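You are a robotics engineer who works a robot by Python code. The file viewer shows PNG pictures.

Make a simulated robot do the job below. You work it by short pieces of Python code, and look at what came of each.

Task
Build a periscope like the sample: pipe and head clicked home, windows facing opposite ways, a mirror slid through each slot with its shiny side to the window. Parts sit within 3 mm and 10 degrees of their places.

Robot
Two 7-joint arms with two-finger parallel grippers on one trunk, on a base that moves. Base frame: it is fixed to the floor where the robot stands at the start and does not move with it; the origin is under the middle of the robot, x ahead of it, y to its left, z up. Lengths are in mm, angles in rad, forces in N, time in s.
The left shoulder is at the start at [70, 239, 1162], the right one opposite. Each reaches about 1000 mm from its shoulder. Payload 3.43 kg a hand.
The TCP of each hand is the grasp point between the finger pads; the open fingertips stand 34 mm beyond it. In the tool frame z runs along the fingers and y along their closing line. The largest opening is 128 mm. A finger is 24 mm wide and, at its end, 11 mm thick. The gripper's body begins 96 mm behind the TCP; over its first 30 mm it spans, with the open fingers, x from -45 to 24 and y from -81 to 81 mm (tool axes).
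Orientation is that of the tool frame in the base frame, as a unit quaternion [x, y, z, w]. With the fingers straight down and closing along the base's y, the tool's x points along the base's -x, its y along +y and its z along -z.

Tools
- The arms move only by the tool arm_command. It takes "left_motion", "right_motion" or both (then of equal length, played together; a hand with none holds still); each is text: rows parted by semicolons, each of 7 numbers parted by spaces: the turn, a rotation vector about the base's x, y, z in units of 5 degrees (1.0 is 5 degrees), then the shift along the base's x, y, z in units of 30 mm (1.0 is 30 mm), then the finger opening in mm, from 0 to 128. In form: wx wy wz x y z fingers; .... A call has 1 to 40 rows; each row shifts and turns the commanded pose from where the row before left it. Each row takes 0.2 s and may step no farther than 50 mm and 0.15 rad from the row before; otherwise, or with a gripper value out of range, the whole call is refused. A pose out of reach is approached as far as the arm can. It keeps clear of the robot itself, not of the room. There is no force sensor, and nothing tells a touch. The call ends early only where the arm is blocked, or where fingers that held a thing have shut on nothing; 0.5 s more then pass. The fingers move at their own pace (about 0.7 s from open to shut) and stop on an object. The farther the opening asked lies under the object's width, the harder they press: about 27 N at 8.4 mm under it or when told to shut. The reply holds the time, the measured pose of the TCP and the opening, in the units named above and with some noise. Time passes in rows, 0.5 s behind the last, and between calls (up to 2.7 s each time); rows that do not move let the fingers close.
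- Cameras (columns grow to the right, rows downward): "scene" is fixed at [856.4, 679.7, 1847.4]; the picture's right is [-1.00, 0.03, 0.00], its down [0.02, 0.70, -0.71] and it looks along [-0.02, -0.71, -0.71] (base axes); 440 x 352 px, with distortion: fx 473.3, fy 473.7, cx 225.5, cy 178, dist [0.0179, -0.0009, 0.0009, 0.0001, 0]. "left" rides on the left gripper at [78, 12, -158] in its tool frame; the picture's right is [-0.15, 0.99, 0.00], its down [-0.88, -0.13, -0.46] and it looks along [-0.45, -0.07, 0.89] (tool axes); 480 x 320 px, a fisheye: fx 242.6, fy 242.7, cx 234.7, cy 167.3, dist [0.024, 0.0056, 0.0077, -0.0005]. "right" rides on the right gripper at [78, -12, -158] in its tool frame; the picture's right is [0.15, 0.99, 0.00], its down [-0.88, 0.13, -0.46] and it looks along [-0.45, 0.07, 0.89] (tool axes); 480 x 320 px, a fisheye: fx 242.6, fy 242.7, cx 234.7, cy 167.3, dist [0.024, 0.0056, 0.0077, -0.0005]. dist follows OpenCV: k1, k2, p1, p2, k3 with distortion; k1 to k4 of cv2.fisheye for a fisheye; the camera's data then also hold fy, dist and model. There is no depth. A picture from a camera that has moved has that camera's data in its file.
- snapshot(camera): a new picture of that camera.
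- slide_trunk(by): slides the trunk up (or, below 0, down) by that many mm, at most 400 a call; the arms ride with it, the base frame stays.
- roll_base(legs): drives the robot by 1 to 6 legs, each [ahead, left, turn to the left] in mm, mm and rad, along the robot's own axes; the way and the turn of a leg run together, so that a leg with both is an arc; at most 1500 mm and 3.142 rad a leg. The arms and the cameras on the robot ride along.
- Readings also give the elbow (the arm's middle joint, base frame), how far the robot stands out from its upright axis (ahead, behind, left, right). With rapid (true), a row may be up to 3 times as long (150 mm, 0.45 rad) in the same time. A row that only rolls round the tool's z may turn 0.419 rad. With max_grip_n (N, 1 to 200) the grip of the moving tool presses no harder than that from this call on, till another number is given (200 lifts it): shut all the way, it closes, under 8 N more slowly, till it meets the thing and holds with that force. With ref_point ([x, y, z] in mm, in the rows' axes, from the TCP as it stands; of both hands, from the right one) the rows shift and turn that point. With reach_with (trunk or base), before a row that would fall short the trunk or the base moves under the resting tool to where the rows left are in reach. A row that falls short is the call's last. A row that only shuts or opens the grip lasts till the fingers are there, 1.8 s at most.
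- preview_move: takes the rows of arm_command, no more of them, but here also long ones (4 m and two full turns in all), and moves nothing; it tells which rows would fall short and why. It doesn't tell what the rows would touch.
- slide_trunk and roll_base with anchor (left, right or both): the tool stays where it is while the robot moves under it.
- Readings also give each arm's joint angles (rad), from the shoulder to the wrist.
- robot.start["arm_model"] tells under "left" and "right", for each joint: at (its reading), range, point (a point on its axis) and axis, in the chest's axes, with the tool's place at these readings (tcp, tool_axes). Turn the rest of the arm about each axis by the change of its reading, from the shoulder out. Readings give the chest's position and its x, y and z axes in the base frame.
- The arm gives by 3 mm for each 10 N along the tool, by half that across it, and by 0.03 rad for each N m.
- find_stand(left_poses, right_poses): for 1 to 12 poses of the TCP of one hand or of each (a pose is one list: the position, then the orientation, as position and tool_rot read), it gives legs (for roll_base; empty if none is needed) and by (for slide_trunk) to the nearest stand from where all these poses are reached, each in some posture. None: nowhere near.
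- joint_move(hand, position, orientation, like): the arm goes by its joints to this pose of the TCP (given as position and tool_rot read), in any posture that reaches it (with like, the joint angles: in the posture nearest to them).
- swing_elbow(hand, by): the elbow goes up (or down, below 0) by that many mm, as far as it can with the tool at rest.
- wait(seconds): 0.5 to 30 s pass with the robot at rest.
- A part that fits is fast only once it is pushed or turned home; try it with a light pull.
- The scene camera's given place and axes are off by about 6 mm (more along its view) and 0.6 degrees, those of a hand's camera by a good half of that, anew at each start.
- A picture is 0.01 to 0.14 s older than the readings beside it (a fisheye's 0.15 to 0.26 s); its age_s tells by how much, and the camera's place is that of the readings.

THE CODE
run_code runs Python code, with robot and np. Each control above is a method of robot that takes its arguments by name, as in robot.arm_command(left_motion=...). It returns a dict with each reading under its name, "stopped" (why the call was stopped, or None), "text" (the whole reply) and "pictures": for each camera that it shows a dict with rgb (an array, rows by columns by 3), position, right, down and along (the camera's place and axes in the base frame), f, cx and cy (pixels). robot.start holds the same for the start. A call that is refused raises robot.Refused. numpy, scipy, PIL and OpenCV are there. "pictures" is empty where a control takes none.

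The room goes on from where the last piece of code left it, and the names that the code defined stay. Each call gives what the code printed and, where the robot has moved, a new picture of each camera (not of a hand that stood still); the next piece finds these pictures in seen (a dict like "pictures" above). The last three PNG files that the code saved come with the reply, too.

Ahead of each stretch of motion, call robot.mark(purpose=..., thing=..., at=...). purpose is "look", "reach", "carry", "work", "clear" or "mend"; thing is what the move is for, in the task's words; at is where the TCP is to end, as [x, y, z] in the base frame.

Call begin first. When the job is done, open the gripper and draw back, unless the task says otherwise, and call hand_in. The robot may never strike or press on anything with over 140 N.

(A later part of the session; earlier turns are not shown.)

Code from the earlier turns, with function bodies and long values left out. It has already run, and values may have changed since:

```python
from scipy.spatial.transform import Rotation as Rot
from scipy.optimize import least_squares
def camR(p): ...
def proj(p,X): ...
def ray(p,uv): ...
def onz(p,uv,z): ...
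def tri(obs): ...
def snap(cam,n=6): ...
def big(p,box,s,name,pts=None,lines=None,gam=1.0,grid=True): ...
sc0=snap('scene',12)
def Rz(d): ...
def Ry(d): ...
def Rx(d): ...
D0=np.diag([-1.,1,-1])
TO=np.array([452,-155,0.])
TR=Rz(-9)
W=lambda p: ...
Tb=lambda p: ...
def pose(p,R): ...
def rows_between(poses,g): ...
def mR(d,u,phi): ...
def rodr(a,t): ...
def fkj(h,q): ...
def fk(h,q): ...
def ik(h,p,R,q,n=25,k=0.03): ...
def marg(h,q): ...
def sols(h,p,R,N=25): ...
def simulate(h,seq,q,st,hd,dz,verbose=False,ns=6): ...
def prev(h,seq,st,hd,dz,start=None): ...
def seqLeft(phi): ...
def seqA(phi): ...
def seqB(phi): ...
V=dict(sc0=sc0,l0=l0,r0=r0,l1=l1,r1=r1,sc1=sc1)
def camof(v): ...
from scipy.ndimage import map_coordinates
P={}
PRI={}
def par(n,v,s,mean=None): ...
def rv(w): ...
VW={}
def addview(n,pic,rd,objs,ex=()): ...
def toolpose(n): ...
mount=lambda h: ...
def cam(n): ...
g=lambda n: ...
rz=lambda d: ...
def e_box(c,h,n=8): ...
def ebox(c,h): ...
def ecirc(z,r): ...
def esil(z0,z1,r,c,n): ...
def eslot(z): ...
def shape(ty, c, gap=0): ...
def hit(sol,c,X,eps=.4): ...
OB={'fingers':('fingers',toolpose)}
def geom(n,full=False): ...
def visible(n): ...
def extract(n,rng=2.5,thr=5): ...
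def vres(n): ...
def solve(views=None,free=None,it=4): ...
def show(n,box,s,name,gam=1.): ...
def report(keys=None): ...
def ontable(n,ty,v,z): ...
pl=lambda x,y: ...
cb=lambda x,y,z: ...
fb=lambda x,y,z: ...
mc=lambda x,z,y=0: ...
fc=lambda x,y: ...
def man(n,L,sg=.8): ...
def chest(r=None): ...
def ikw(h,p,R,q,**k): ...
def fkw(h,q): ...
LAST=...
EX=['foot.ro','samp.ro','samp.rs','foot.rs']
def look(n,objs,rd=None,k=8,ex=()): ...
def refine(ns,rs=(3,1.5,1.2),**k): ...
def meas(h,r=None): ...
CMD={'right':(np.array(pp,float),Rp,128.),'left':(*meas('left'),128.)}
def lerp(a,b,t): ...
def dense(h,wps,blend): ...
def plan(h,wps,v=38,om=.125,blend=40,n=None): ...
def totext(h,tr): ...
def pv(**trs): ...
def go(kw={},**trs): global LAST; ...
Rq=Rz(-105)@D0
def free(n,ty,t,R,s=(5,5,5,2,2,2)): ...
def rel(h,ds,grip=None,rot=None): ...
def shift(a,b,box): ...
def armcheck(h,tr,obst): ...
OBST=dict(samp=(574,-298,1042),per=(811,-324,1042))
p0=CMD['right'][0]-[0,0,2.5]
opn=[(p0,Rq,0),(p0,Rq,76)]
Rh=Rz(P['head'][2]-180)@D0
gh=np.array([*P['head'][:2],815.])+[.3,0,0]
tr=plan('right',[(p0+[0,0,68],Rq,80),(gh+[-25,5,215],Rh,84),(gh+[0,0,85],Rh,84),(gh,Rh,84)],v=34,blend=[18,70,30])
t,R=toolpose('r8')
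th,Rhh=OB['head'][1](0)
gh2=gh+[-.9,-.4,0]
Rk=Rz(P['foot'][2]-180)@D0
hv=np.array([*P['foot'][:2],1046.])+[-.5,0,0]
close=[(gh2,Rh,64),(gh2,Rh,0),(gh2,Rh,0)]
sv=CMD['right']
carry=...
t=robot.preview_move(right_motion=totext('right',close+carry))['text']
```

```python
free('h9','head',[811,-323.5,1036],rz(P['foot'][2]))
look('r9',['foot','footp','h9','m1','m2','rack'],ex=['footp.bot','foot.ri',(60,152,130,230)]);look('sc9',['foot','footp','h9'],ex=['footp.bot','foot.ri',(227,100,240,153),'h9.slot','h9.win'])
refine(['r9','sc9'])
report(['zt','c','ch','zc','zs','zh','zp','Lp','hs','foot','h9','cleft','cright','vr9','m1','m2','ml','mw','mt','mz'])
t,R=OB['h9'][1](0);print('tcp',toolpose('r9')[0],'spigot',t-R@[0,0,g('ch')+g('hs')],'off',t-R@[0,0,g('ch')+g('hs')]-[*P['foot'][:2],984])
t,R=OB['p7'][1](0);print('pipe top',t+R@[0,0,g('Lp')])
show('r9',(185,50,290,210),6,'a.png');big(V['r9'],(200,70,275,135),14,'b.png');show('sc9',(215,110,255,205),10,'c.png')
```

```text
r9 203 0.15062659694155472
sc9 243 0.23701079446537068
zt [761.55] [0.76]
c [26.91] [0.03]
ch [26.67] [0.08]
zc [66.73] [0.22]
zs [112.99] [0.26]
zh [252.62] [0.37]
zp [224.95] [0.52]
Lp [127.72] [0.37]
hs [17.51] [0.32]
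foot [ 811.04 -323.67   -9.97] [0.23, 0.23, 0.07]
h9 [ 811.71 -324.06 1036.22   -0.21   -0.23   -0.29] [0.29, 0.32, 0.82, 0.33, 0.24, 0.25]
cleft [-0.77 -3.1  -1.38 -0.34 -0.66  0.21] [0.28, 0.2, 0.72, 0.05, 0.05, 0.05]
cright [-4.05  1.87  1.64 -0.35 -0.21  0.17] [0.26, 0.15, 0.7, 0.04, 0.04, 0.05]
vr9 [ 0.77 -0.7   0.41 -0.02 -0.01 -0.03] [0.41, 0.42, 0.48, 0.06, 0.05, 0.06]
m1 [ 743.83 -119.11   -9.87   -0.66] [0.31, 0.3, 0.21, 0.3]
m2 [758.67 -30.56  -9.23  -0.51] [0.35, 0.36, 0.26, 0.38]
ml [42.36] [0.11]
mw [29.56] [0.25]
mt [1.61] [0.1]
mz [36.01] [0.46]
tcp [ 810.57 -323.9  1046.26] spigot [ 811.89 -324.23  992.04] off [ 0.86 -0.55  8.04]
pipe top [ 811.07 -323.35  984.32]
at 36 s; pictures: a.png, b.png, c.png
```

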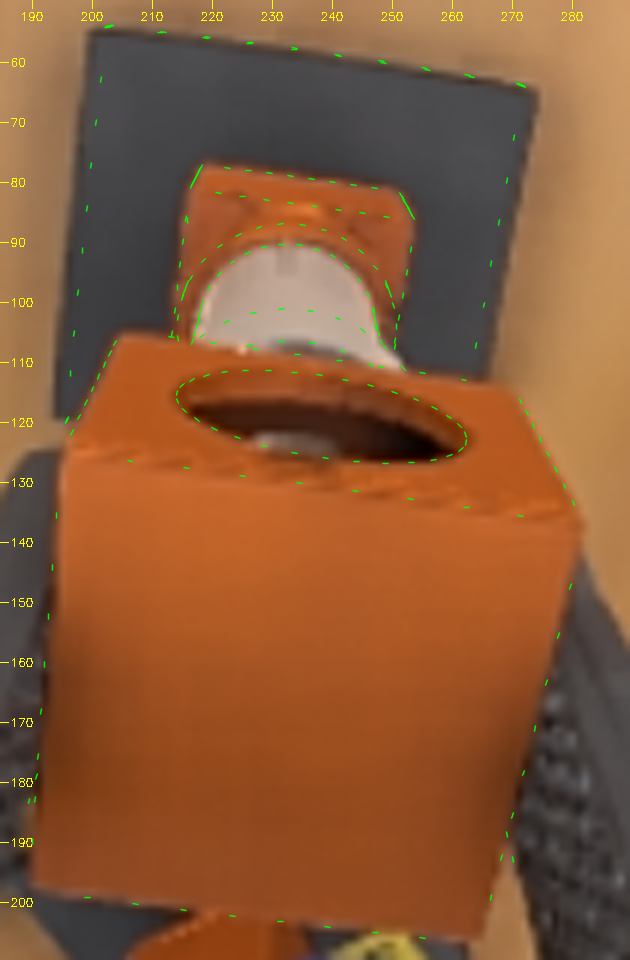

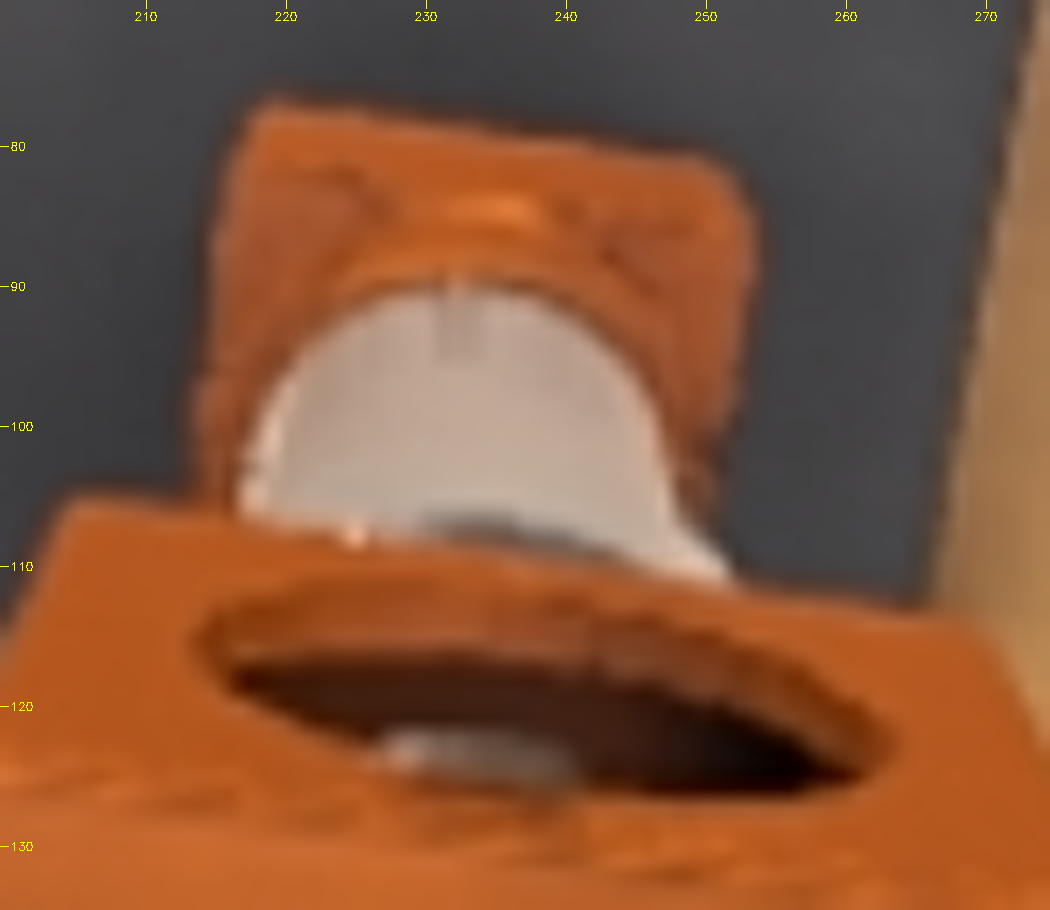

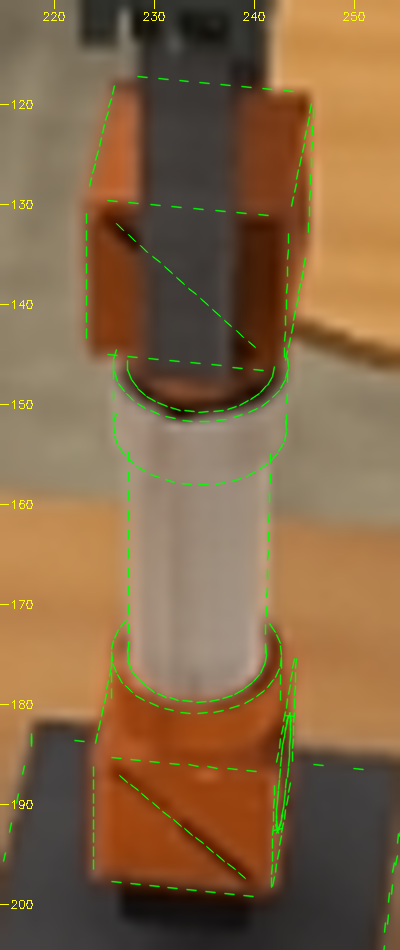

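```python
robot.mark(purpose='work',thing='head',at=[811,-324,1021])
r=go(right=rel('right',[(-.85,.6,-3),(0,0,-3),(0,0,-2),(0,0,-2),(0,0,-3),(0,0,-3)],rot=(0,0,.2)))
if meas('right')[0][2]-CMD['right'][0][2]<3:
    r=go(right=rel('right',[(0,0,-4),(0,0,-4),(0,0,-4),(0,0,-3),(0,0,-3),(0,0,0)]))
z=meas('right')[0][2]
free('h10','head',[811,-323.5,z-10],rz(P['foot'][2]))
look('r10',['foot','footp','h10','m1','m2','rack'],ex=['footp.bot','foot.ri',(50,152,130,230)])
refine(['r10'],views=['r10'],free=['h10','vr10']);print(P['h10'],toolpose('r10')[0])
show('r10',(185,50,290,210),6,'a.png')
```

```text
[] t 37.8
right cmd [ 809.8  -323.26 1030.  ] meas [ 809.9 -323.2 1030.3] err [0.1  0.06 0.3 ] rot [-0.12 -0.1   0.14] gap 53.6 q [ 2.06  0.44 -1.99  1.72 -1.16  1.33  1.14] trunk [-642.0, 298.0]
[] t 39.0
right cmd [ 809.8  -323.26 1012.  ] meas [ 809.8 -321.6 1023.2] err [-0.    1.66 11.2 ] rot [-0.02 -0.23  0.14] gap 53.7 q [ 2.05  0.44 -2.01  1.71 -1.17  1.31  1.14] trunk [-642.0, 298.0]
r10 190 0.12489916895094968
[ 810.55 -323.77 1013.88   -0.04   -0.67    0.06] [ 809.39 -323.62 1024.  ]
at 39 s; pictures: scene, right, a.png
```

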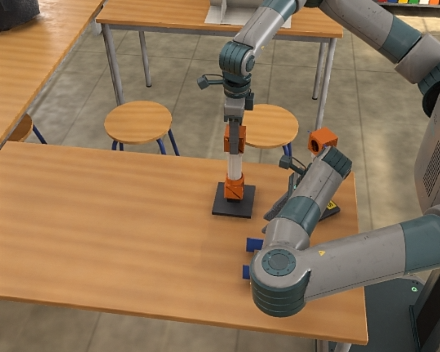

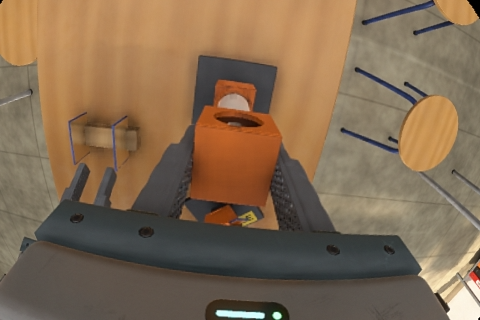

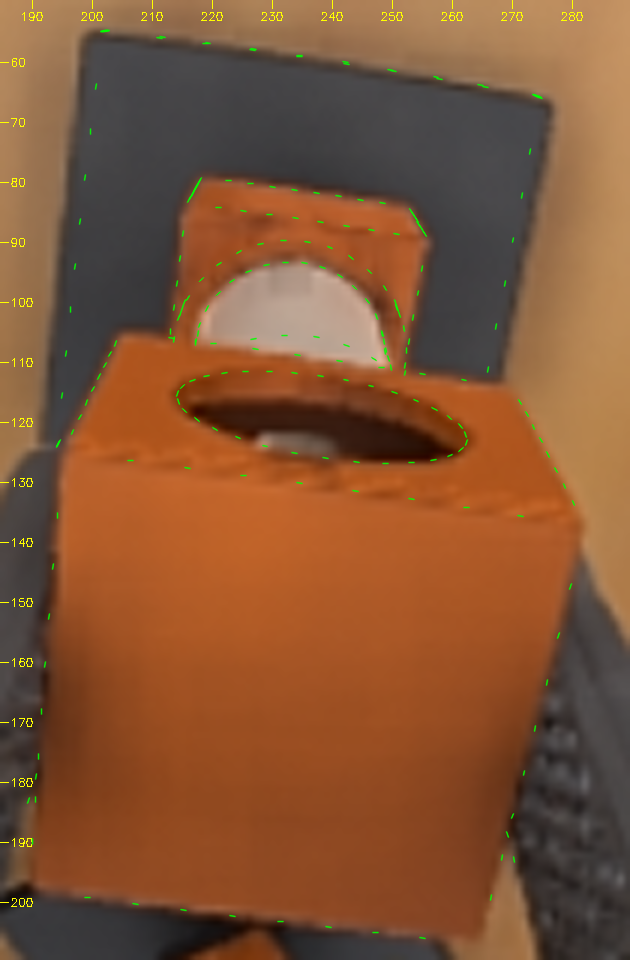

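```python
r=go(right=rel('right',[(0,0,5),(0,0,5),(0,0,3),(0,0,1.5)]))
z=meas('right')[0][2]
free('h11','head',[811,-323.5,z-10],rz(P['foot'][2]))
look('r11',['foot','footp','h11','m1','m2','rack'],ex=['footp.bot','foot.ri',(50,152,130,230)])
refine(['r11'],views=['r11'],free=['h11','vr11']);print(P['h11'],toolpose('r11')[0])
V['l11']=snap('left',6);print(shift(V['l3'],V['l11'],(300,80,405,115)),shift(V['l3'],V['l11'],(150,115,185,185)))
print('head in hand',shift(V['r9'],V['r11'],(205,108,270,138)),'foot',shift(V['r10'],V['r11'],(190,50,285,100)))
```

```text
[] t 40.2
right cmd [ 809.8  -323.26 1026.5 ] meas [ 809.7 -323.1 1026.6] err [-0.1   0.16  0.1 ] rot [-0.01 -0.11  0.14] gap 53.6 q [ 2.06  0.44 -2.    1.72 -1.16  1.32  1.14] trunk [-642.0, 298.0]
r11 188 0.1285333906333886
[ 811.24 -324.04 1015.82   -0.12   -0.46    0.2 ] [ 810.11 -323.86 1025.74]
[-0.29  0.37] [0.05 0.  ]
head in hand [-0.24  0.18] foot [-0.18  0.5 ]
at 40 s; pictures: scene
```

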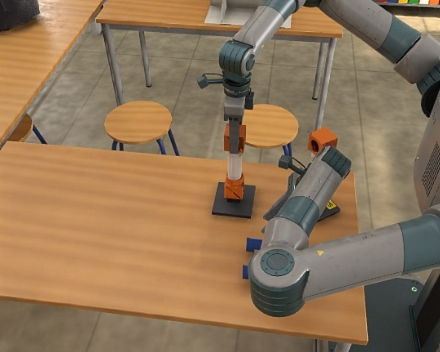

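```python
from scipy.ndimage import gaussian_filter
def relmove(a,b,boxes,z=None):
    A=cam(a);z=g('zt') if z is None else z
    uv=np.concatenate([np.mgrid[x0:x1,y0:y1].reshape(2,-1).T for x0,y0,x1,y1,zz in boxes]).astype(float)
    zz=np.concatenate([np.full((x1-x0)*(y1-y0),zz) for x0,y0,x1,y1,zz in boxes])
    v=ray(A,uv);X=A['position']+v*((zz-A['position'][2])/v[:,2])[:,None]
    def f(p):
        y=np.log(p['rgb'].astype(float).mean(2)+10);return gaussian_filter(y,.8)-gaussian_filter(y,4)
    Ia=map_coordinates(f(A),uv.T[::-1],order=1);B=cam(b);Ib=f(B)
    def res(e):
        M=camR(B)@rv(e[3:]).T;q=proj(dict(B,position=B['position']+e[:3],right=M[0],down=M[1],along=M[2]),X)
        return map_coordinates(Ib,q.T[::-1],order=3,mode='nearest')-Ia
    s=least_squares(res,np.full(6,.01),loss='soft_l1',f_scale=.02,x_scale=[1,1,1,.1,.1,.1])
    return B['position']+s.x[:3]-A['position'],Rot.from_matrix((camR(B)@rv(s.x[3:]).T).T@camR(A)).as_rotvec(degrees=True)
bx=[(55,10,190,100,761),(290,10,325,110,761),(192,48,285,75,771),(395,90,462,172,460),(350,5,440,55,0),(2,70,30,200,0)]
for b in('r9','r10'): print('r11 ->',b,relmove('r11',b,bx))
print([V[k]['position'] for k in('r9','r10','r11')])
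bx=[(120,10,185,110,761),(290,10,450,80,761),(188,50,282,80,771),(400,80,460,190,761)]
print('pipe: r7->r6',relmove('r7','r6',bx),'r7->r5',relmove('r7','r5',bx))
V['sc11']=snap('scene',8);big(V['sc11'],(215,110,345,210),9,'a.png')
```

```text
r11 -> r9 (array([ 0.28, -0.84, 20.89]), array([-0.05,  0.35, -0.51]))
r11 -> r10 (array([-1.14,  0.15, -0.59]), array([ 0.  , -0.06, -0.  ]))
[array([ 888.9, -324.4, 1203.8]), array([ 887.7, -324.1, 1181.2]), array([ 886.6, -324.9, 1185. ])]
pipe: r7->r6 (array([ 0.97,  1.69, -0.16]), array([-0.25,  0.21,  0.06])) r7->r5 (array([ 0.77, -0.28, 19.75]), array([-0.01,  0.45,  0.13]))
at 40 s; pictures: a.png
```

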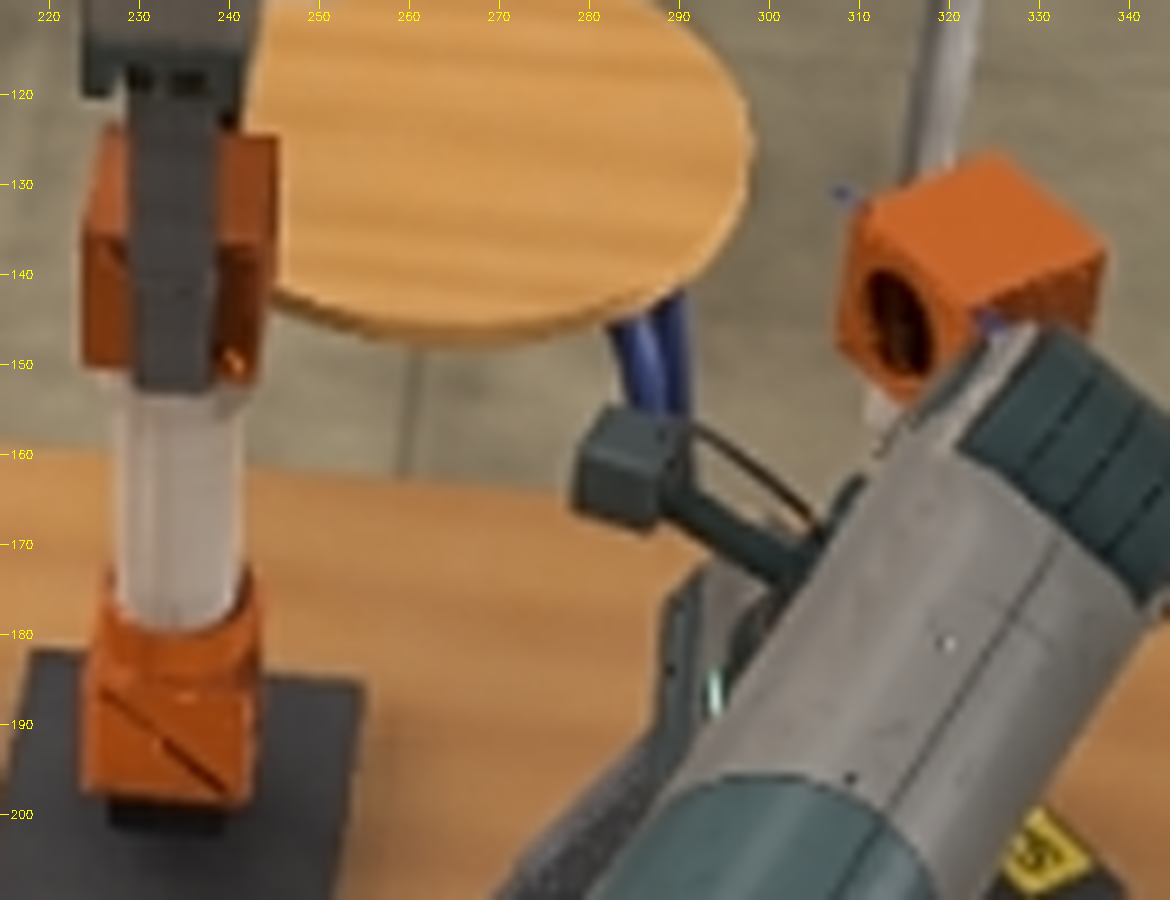

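```python
s_=shift(V['sc9'],V['sc11'],(222,112,247,138));C=cam('sc9')
print(s_,'px per mm',(proj(C,[811,-310,1035])-proj(C,[811,-310,1055]))/20)
r=go(right=rel('right',[(0,0,1.5)]))
look('r12',['foot','footp','h11'])
bx=[(55,10,190,100,761),(290,10,325,110,761),(192,48,285,75,771),(395,90,462,172,460),(350,5,440,55,0),(2,70,30,200,0)]
print('r11->r12',relmove('r11','r12',bx))
V['l12']=snap('left',6);print(shift(V['l3'],V['l12'],(300,80,405,115)),shift(V['l3'],V['l12'],(150,115,185,185)))
print('head in hand',shift(V['r9'],V['r12'],(205,108,270,138)))
```

```text
[0.35 5.57] px per mm [[-0.    0.29]]
[] t 40.7
right cmd [ 809.8  -323.26 1028.  ] meas [ 809.5 -323.  1027.4] err [-0.3   0.26 -0.6 ] rot [-0.01 -0.11  0.14] gap 53.6 q [ 2.06  0.44 -2.    1.72 -1.16  1.32  1.14] trunk [-642.0, 298.0]
r11->r12 (array([-1.24, -0.14,  1.94]), array([ 0.01, -0.1 ,  0.  ]))
[-0.42  0.25] [ 0.01 -0.21]
head in hand [-0.35  0.15]
at 41 s; pictures: scene
```

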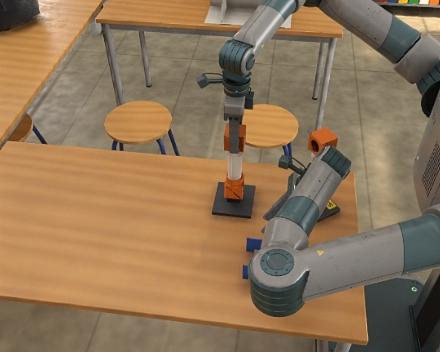

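```python
C=cam('r3');t,R=OB['pipe'][1](0);an=np.linspace(0,2*np.pi,60)
L=[]
for dep in (15,18):
    L.append(proj(C,t+np.c_[20.3*np.cos(an),20.3*np.sin(an),0*an+g('Lp')-dep]));print(dep,L[-1][:,1].max())
print(V['r3']['rgb'][172:200,234].mean(1))
big(C,(195,130,275,205),12,'a.png',lines=L,gam=.6)
V['sc12']=snap('scene',10)
print(shift(V['sc9'],V['sc12'],(222,112,247,138))/.29)
im=np.concatenate([V[k]['rgb'][115:205,218:250] for k in('sc8','sc9','sc11','sc12')],1)
big(im,(0,0,128,90),10,'b.png')
```

```text
15 182.41338781347164
18 180.47455809460345
[ 58.33  57.67  58.33  59.67  60.67  41.67  28.33  24.33  21.    22.67  60.    80.33  81.    83.67  88.33  87.33  87.33  91.67  99.67 101.   110.33
 125.33 141.33 161.   176.33 180.33 163.   140.67]
[ 1.04 18.56]
at 41 s; pictures: a.png, b.png
```

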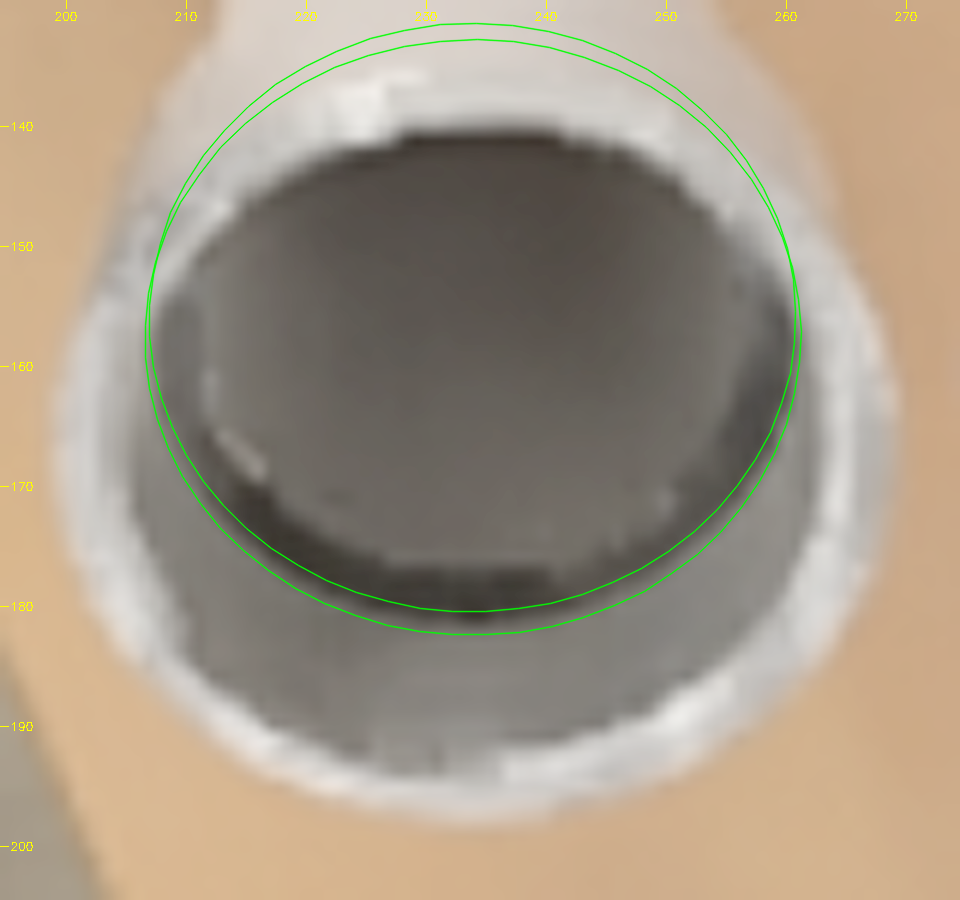

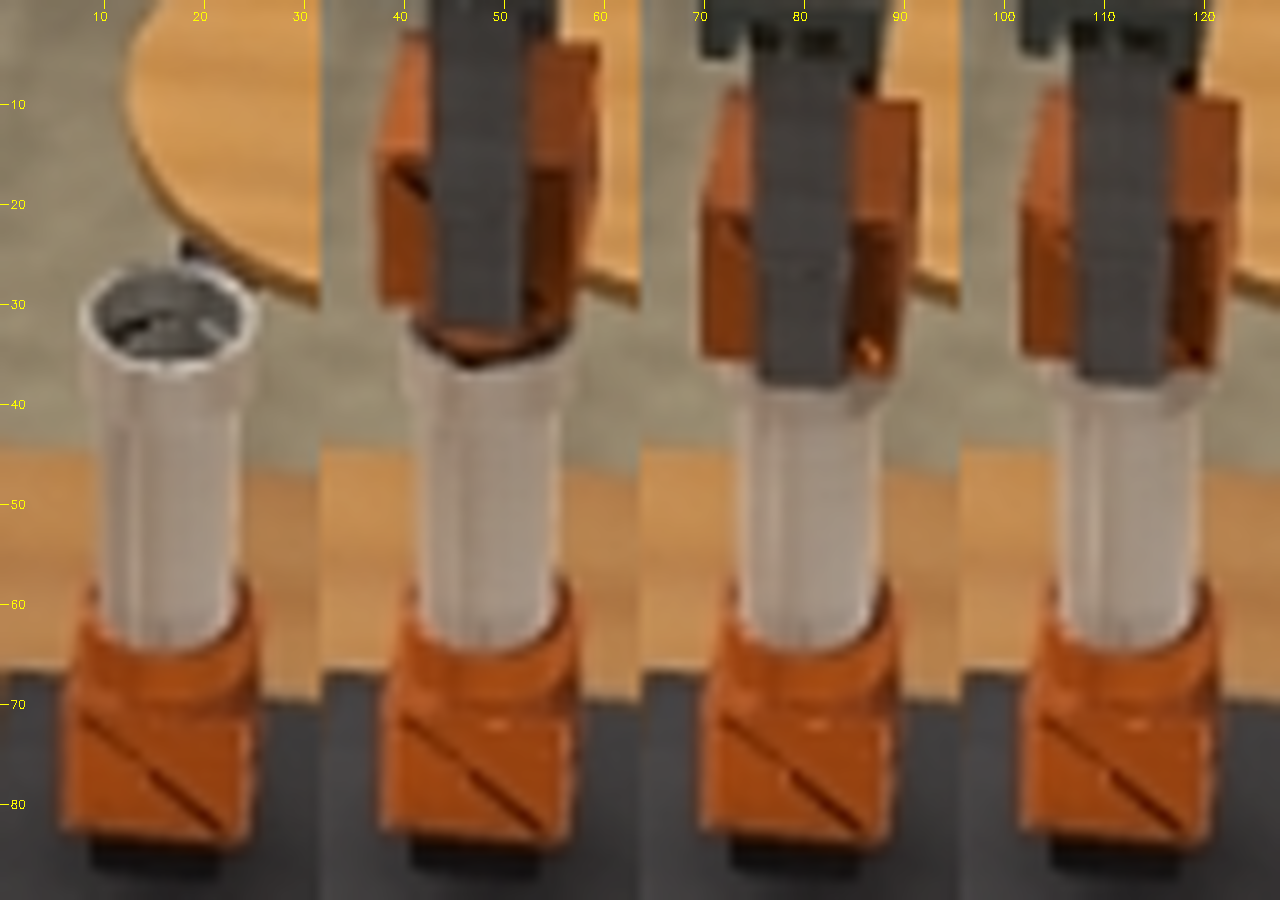

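```python
def tablewidth(pic,xs=np.arange(330,640,2.5)):
    C=cam(pic) if isinstance(pic,str) else pic;im=C['rgb'].astype(float);ch=(im[...,0]-im[...,2]);o=[]
    for y0 in(-300,300):
        ys=y0+np.arange(-22,22,.25);e=[]
        for x in xs:
            X=TO+np.c_[0*ys+x,ys,0*ys+761.5]@TR.T;q=proj(C,X)
            if q[:,1].min()<2 or q[:,1].max()>195 or q[:,0].min()<2: continue
            pr=map_coordinates(ch,q.T[::-1],order=1);d=np.abs(np.gradient(gaussian_filter(pr,8)));j=d.argmax();w=np.maximum(d-.5*d[j],0);e.append((x,w@ys/w.sum()))
        e=np.array(e);o.append(np.polyval(np.polyfit(e[:,0],e[:,1],1),450))
    w=o[1]-o[0];return w,761.5+(C['position'][2]-761.5)*600/w
for k in('r9','r10','r11','r12'): print(k,np.round(tablewidth(k),2))
```

```text
r9 [ 592.78 1207.5 ]
r10 [ 593.97 1184.83]
r11 [ 595.39 1185.61]
r12 [ 594.33 1188.11]
at 41 s; pictures: none, as the robot has not moved
```

```python
look('r13',['foot','footp','h11']);print(V['r13']['position'],V['r12']['position'],V['r13']['age_s'],V['r12']['age_s'],V['r11']['age_s'])
print(np.round(tablewidth('r13'),2),relmove('r12','r13',bx))
```

```text
[ 887.9 -325.  1185.9] [ 887.9 -325.  1185.9] 0.221 0.221 0.221
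[ 594.87 1187.72] (array([ 0.  , -0.02, -0.01]), array([0., 0., 0.]))
at 41 s; pictures: none, as the robot has not moved
```

```python
robot.mark(purpose='work',thing='head',at=[810,-323,1052])
r=go(right=rel('right',[(0,0,4),(0,0,8),(0,0,8),(0,0,4),(0,0,0)]))
z=meas('right')[0][2]
free('h14','head',[811,-323.5,z-10],rz(P['foot'][2]))
look('r14',['foot','footp','h14','m1','m2','rack'],ex=['footp.bot','foot.ri',(60,152,135,230)])
for k in('r12','r13'): VW.pop(k);P.pop('v'+k)
for k in('r4','r5','r9','r10','r11'): PRI['v'+k][1][2]=2
refine(['r14'],views=['r14'],free=['h14','vr14']);print(P['h14'],toolpose('r14')[0],P['foot'])
V['sc14']=snap('scene',8)
im=np.concatenate([V[k]['rgb'][115:205,218:250] for k in('sc8','sc9','sc14')],1)
big(im,(0,0,96,90),10,'b.png');show('r14',(200,70,275,135),14,'a.png')
```

```text
[] t 41.8
right cmd [ 809.8  -323.26 1052.  ] meas [ 809.2 -324.4 1053.6] err [-0.6  -1.14  1.6 ] rot [-0.12 -0.1   0.14] gap 53.6 q [ 2.09  0.44 -1.98  1.7  -1.13  1.36  1.13] trunk [-642.0, 298.0]
r14 200 0.13602016033890285
[ 810.95 -324.06 1040.71   -0.26   -0.43    0.21] [ 809.85 -323.87 1050.67] [ 811.04 -323.67   -9.97]
at 42 s; pictures: scene, right, b.png, a.png
```

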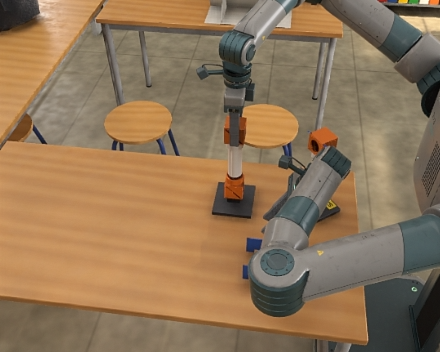

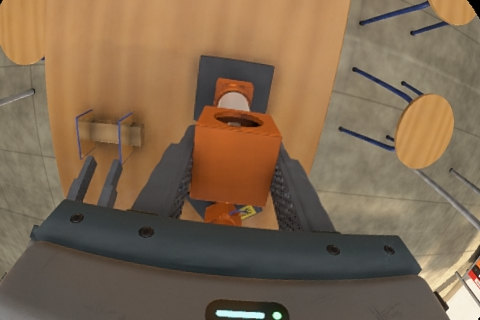

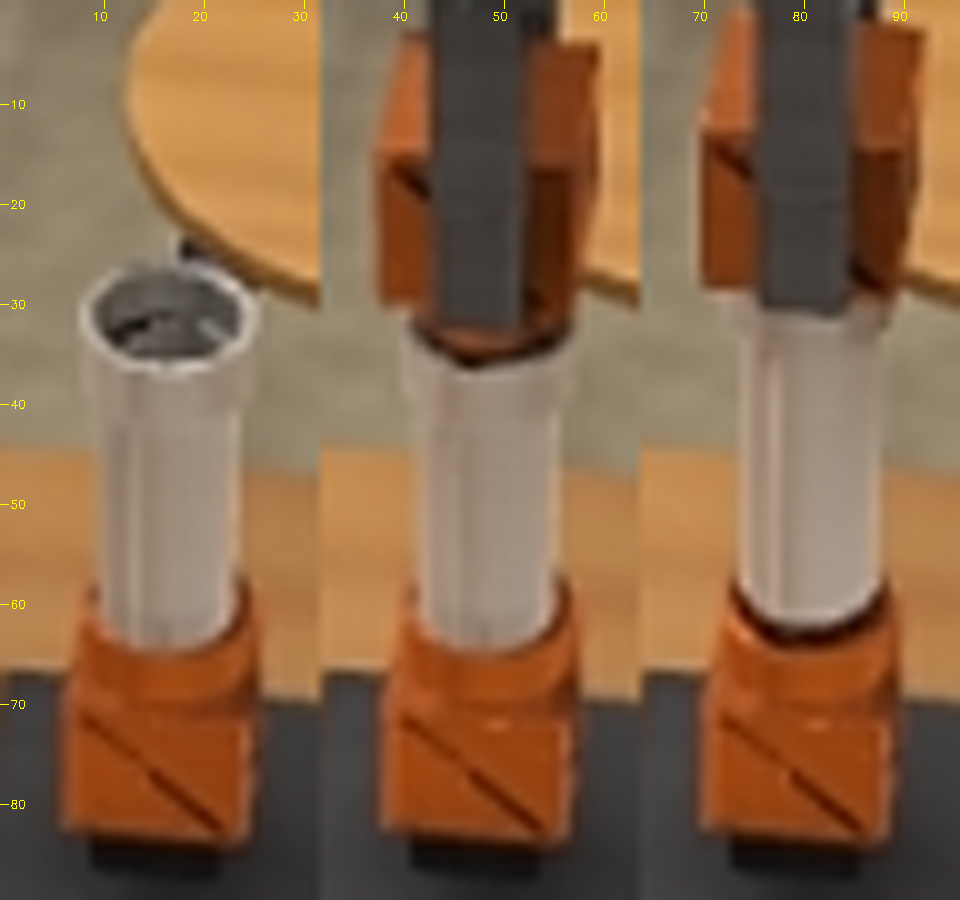

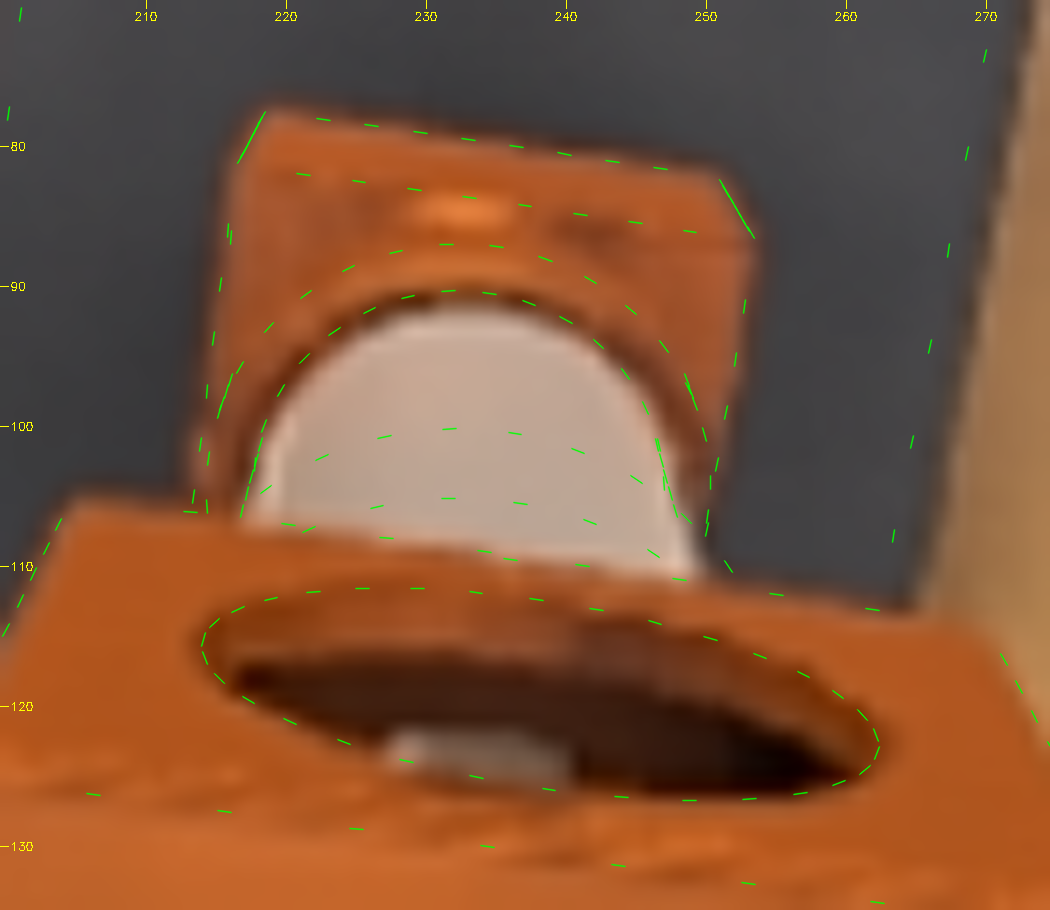

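```python
free('p14','pipe',[811.2,-323.8,884],np.eye(3),(5,5,5,2,2,.01))
VW['r14']['objs']=['foot','p14','h14','m1','m2','rack','fingers'];VW['r14']['ex']=EX+['p14.rc',(60,152,135,230)]
look('l14',['foot','p14']);addview('sc14',V['sc14'],None,['foot','p14','h14'],EX+['p14.rc',(227,100,240,148),'h14.slot','h14.win'])
refine(['r14','l14','sc14'],views=['r14','l14','sc14'],free=['h14','p14','vr14','vl14'])
t,R=OB['p14'][1](0);print(P['p14'],P['h14'],'top',t+R@[0,0,g('Lp')],'off',t-[*P['foot'][:2],g('zt')+g('zs')])
show('l14',(335,0,425,85),10,'b.png')
```

```text
r14 214 0.14444519353740298
l14 197 0.13060957779015542
sc14 256 0.21238489214816197
[ 810.53 -324.5   881.66    0.16    0.19   -0.  ] [ 810.97 -324.37 1041.     -0.33   -0.53    0.37] top [ 810.95 -324.85 1009.38] off [-0.51 -0.82  7.11]
at 42 s; pictures: b.png
```

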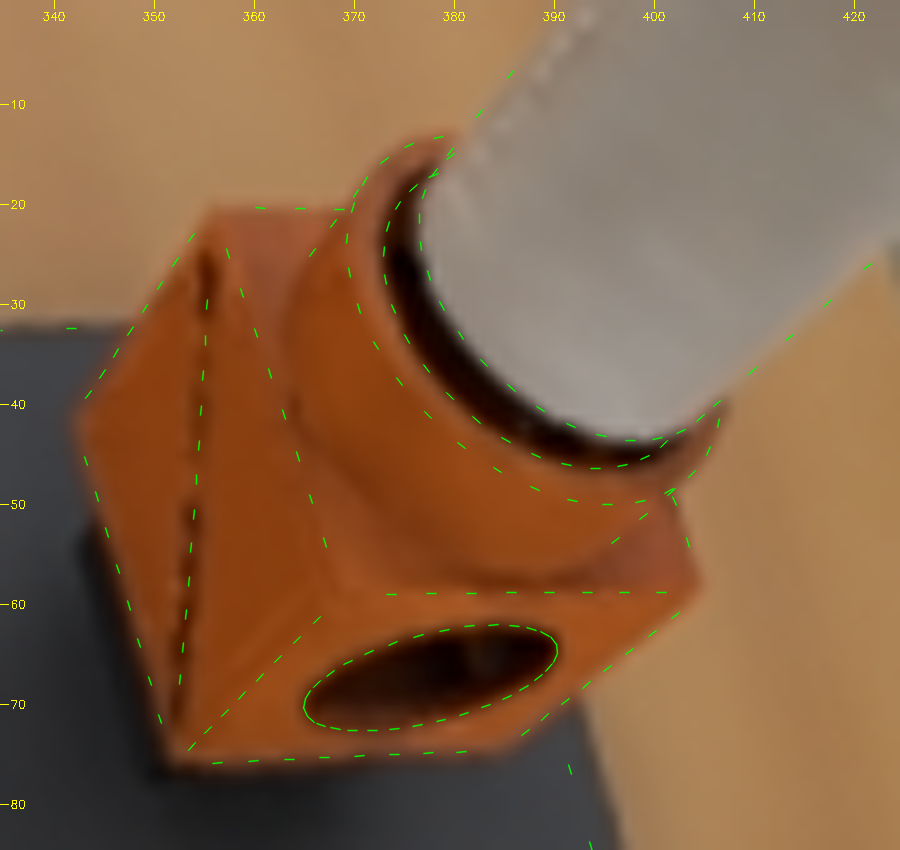

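```python
robot.mark(purpose='work',thing='pipe and head',at=[810,-323,1023])
r=go(right=rel('right',[(.45,.6,-3),(0,0,-4),(0,0,-3),(0,0,-3),(0,0,-4)]))
if meas('right')[0][2]-CMD['right'][0][2]<3.2:
    r=go(right=rel('right',[(0,0,-4),(0,0,-5),(0,0,-4),(0,0,-4),(0,0,-3),(0,0,-3),(0,0,0),(0,0,0)]))
z=meas('right')[0][2]
free('h15','head',[811,-323.5,z-10],rz(P['foot'][2]))
look('r15',['foot','footp','h15','m1','m2','rack'],ex=['footp.bot','foot.ri',(50,152,130,230)])
refine(['r15'],views=['r15'],free=['h15','vr15']);print(P['h15'],toolpose('r15')[0],np.round(tablewidth('r15'),2))
V['sc15']=snap('scene',8);V['l15']=snap('left',6)
print('head in hand',shift(V['r9'],V['r15'],(205,108,270,138)))
```

```text
[] t 43.1
right cmd [ 810.25 -322.66 1035.  ] meas [ 811.5 -324.9 1035.5] err [ 1.25 -2.24  0.5 ] rot [ 0.22 -0.13  0.14] gap 53.6 q [ 2.06  0.44 -1.99  1.71 -1.15  1.33  1.13] trunk [-642.0, 298.0]
[] t 44.8
right cmd [ 810.25 -322.66 1012.  ] meas [ 808.9 -321.9 1024.3] err [-1.35  0.76 12.3 ] rot [-0.01 -0.11  0.27] gap 53.6 q [ 2.05  0.44 -2.01  1.71 -1.17  1.31  1.14] trunk [-642.0, 298.0]
r15 188 0.11702800537365196
[ 811.16 -323.66 1014.39   -0.1    -0.39    0.1 ] [ 809.98 -323.51 1024.2 ] [ 593.96 1185.12]
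head in hand [-0.16  0.15]
at 45 s; pictures: scene, right
```

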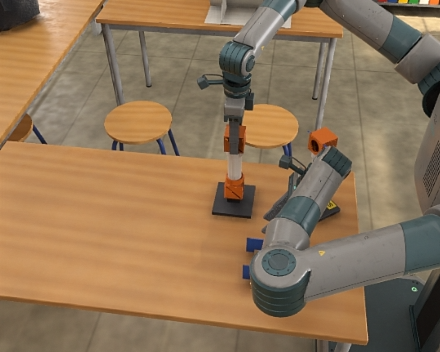

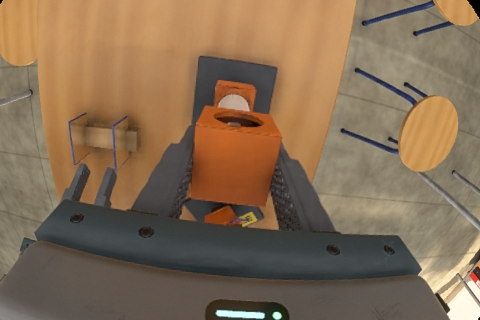

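```python
r=go(right=rel('right',[(0,0,5),(0,0,5),(0,0,3),(0,0,2.5),(0,0,0),(0,0,0),(0,0,0)]))
look('r16',['foot','footp','h15']);print(np.round(tablewidth('r16'),2),relmove('r15','r16',bx))
V['sc16']=snap('scene',8);V['l16']=snap('left',6)
print('scene rise',-shift(V['sc15'],V['sc16'],(222,112,247,150))/.29,'prev',-shift(V['sc15'],V['sc11'],(222,112,247,150))/.29,-shift(V['sc15'],V['sc12'],(222,112,247,150))/.29)
for k in('l15','l16'): print(shift(V['l3'],V[k],(300,80,405,115)),shift(V['l3'],V[k],(150,115,185,185)))
print('head in hand',shift(V['r9'],V['r16'],(205,108,270,138)))
```

```text
[] t 46.5
right cmd [ 810.25 -322.66 1027.5 ] meas [ 810.1 -321.5 1027.5] err [-0.15  1.16  0.  ] rot [-0.11  0.01  0.27] gap 53.6 q [ 2.06  0.44 -2.    1.72 -1.16  1.32  1.14] trunk [-642.0, 298.0]
[ 592.41 1189.77] (array([0.52, 0.31, 3.87]), array([-0.02,  0.16,  0.01]))
scene rise [-0.08  3.61] prev [-0.43  2.69] [-0.12  3.65]
[-0.74 -0.48] [ 0.04 -0.6 ]
[-0.43  0.21] [-0.  -0.2]
head in hand [-0.24  0.17]
at 47 s; pictures: scene, right
```

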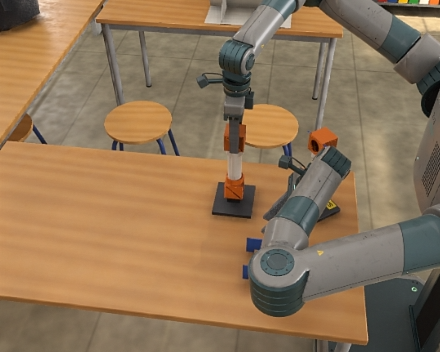

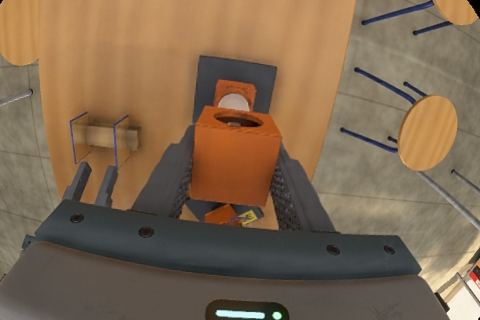

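```python
im=np.concatenate([V[k]['rgb'][140:190,220:248] for k in('sc8','sc15','sc16','sc12')],1)
big(im,(0,0,112,50),11,'b.png')
im=np.concatenate([V[k]['rgb'][85:135,210:268] for k in('r10','r14','r15','r16')],1)
big(im,(0,0,232,50),6,'a.png')
im=np.concatenate([V[k]['rgb'][0:70,360:440] for k in('l6','l8','l15','l16')],1)
big(im,(0,0,320,70),4,'c.png')
```

```text
at 47 s; pictures: b.png, a.png, c.png
```

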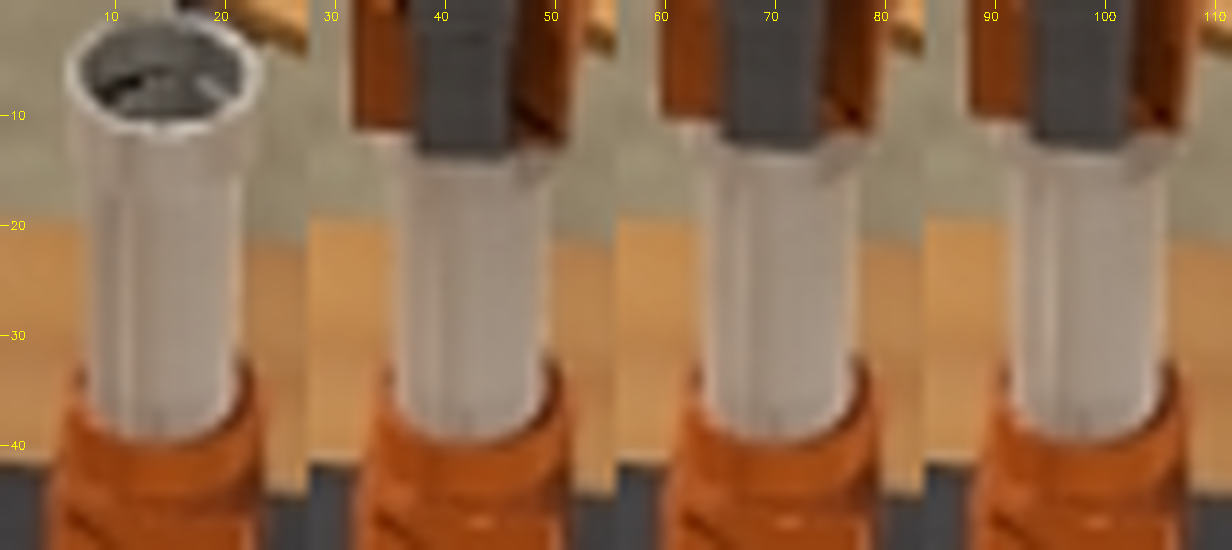

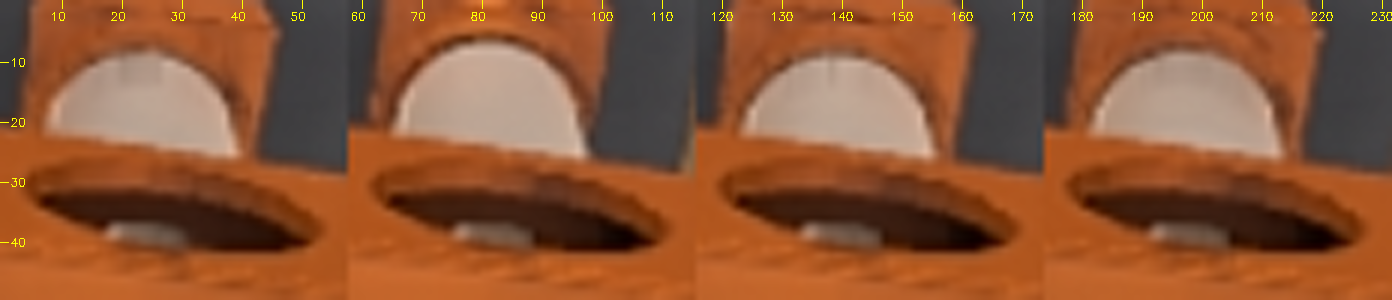

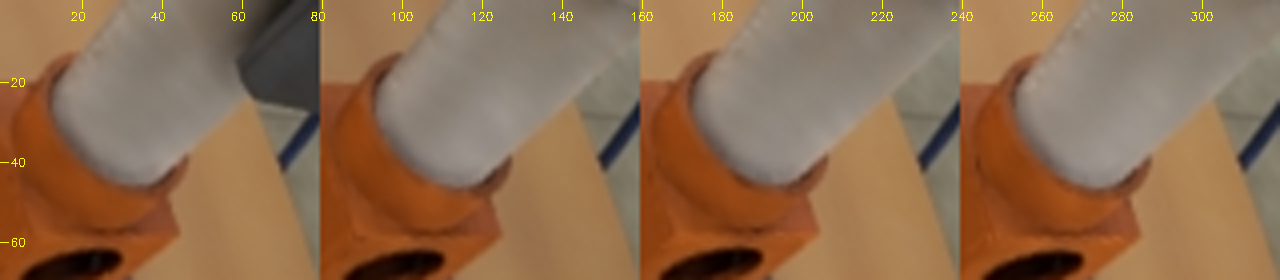

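```python
r=go(right=rel('right',[(0,0,6),(0,0,14),(0,0,16),(0,0,11),(0,0,3),(0,0,-3),(0,0,-11),(0,0,-11),(0,0,-5),(0,0,-2.5),(0,0,0),(0,0,0)]))
z=meas('right')[0][2]
free('h17','head',[811,-323.5,1035],rz(P['foot'][2]));free('p17','pipe',[811.2,-323.8,876],np.eye(3),(5,5,5,2,2,.01))
look('r17',['foot','p17','h17','m1','m2','rack'],ex=['p17.rc',(55,152,135,230)]);look('l17',['foot','p17']);look('sc17',['foot','p17','h17'],ex=['p17.rc',(227,100,240,150),'h17.slot','h17.win'])
refine(['r17','l17','sc17'],views=['r17','l17','sc17'],free=['h17','p17','vr17','vl17'])
t,R=OB['p17'][1](0);print(P['p17'],P['h17'],'top',t+R@[0,0,g('Lp')],'off',t-[*P['foot'][:2],g('zt')+g('zs')],np.round(tablewidth('r17'),2))
show('l17',(335,0,425,85),10,'b.png');big(V['r17'],(200,70,275,135),14,'a.png')
```

```text
[] t 49.0
right cmd [ 810.25 -322.66 1045.  ] meas [ 810.  -322.1 1044.3] err [-0.25  0.56 -0.7 ] rot [-0.11  0.01  0.27] gap 53.6 q [ 2.08  0.44 -2.    1.71 -1.13  1.34  1.13] trunk [-642.0, 298.0]
r17 211 0.12079805933137228
l17 198 0.16417628922358773
sc17 252 0.1792996213877182
[ 810.31 -323.35  876.78    0.16    0.55   -0.  ] [ 811.07 -323.47 1034.92   -0.3    -0.37    0.41] top [ 811.53 -323.72 1004.49] off [-0.73  0.33  2.23] [ 592.83 1206.7 ]
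at 49 s; pictures: scene, right, b.png, a.png
```

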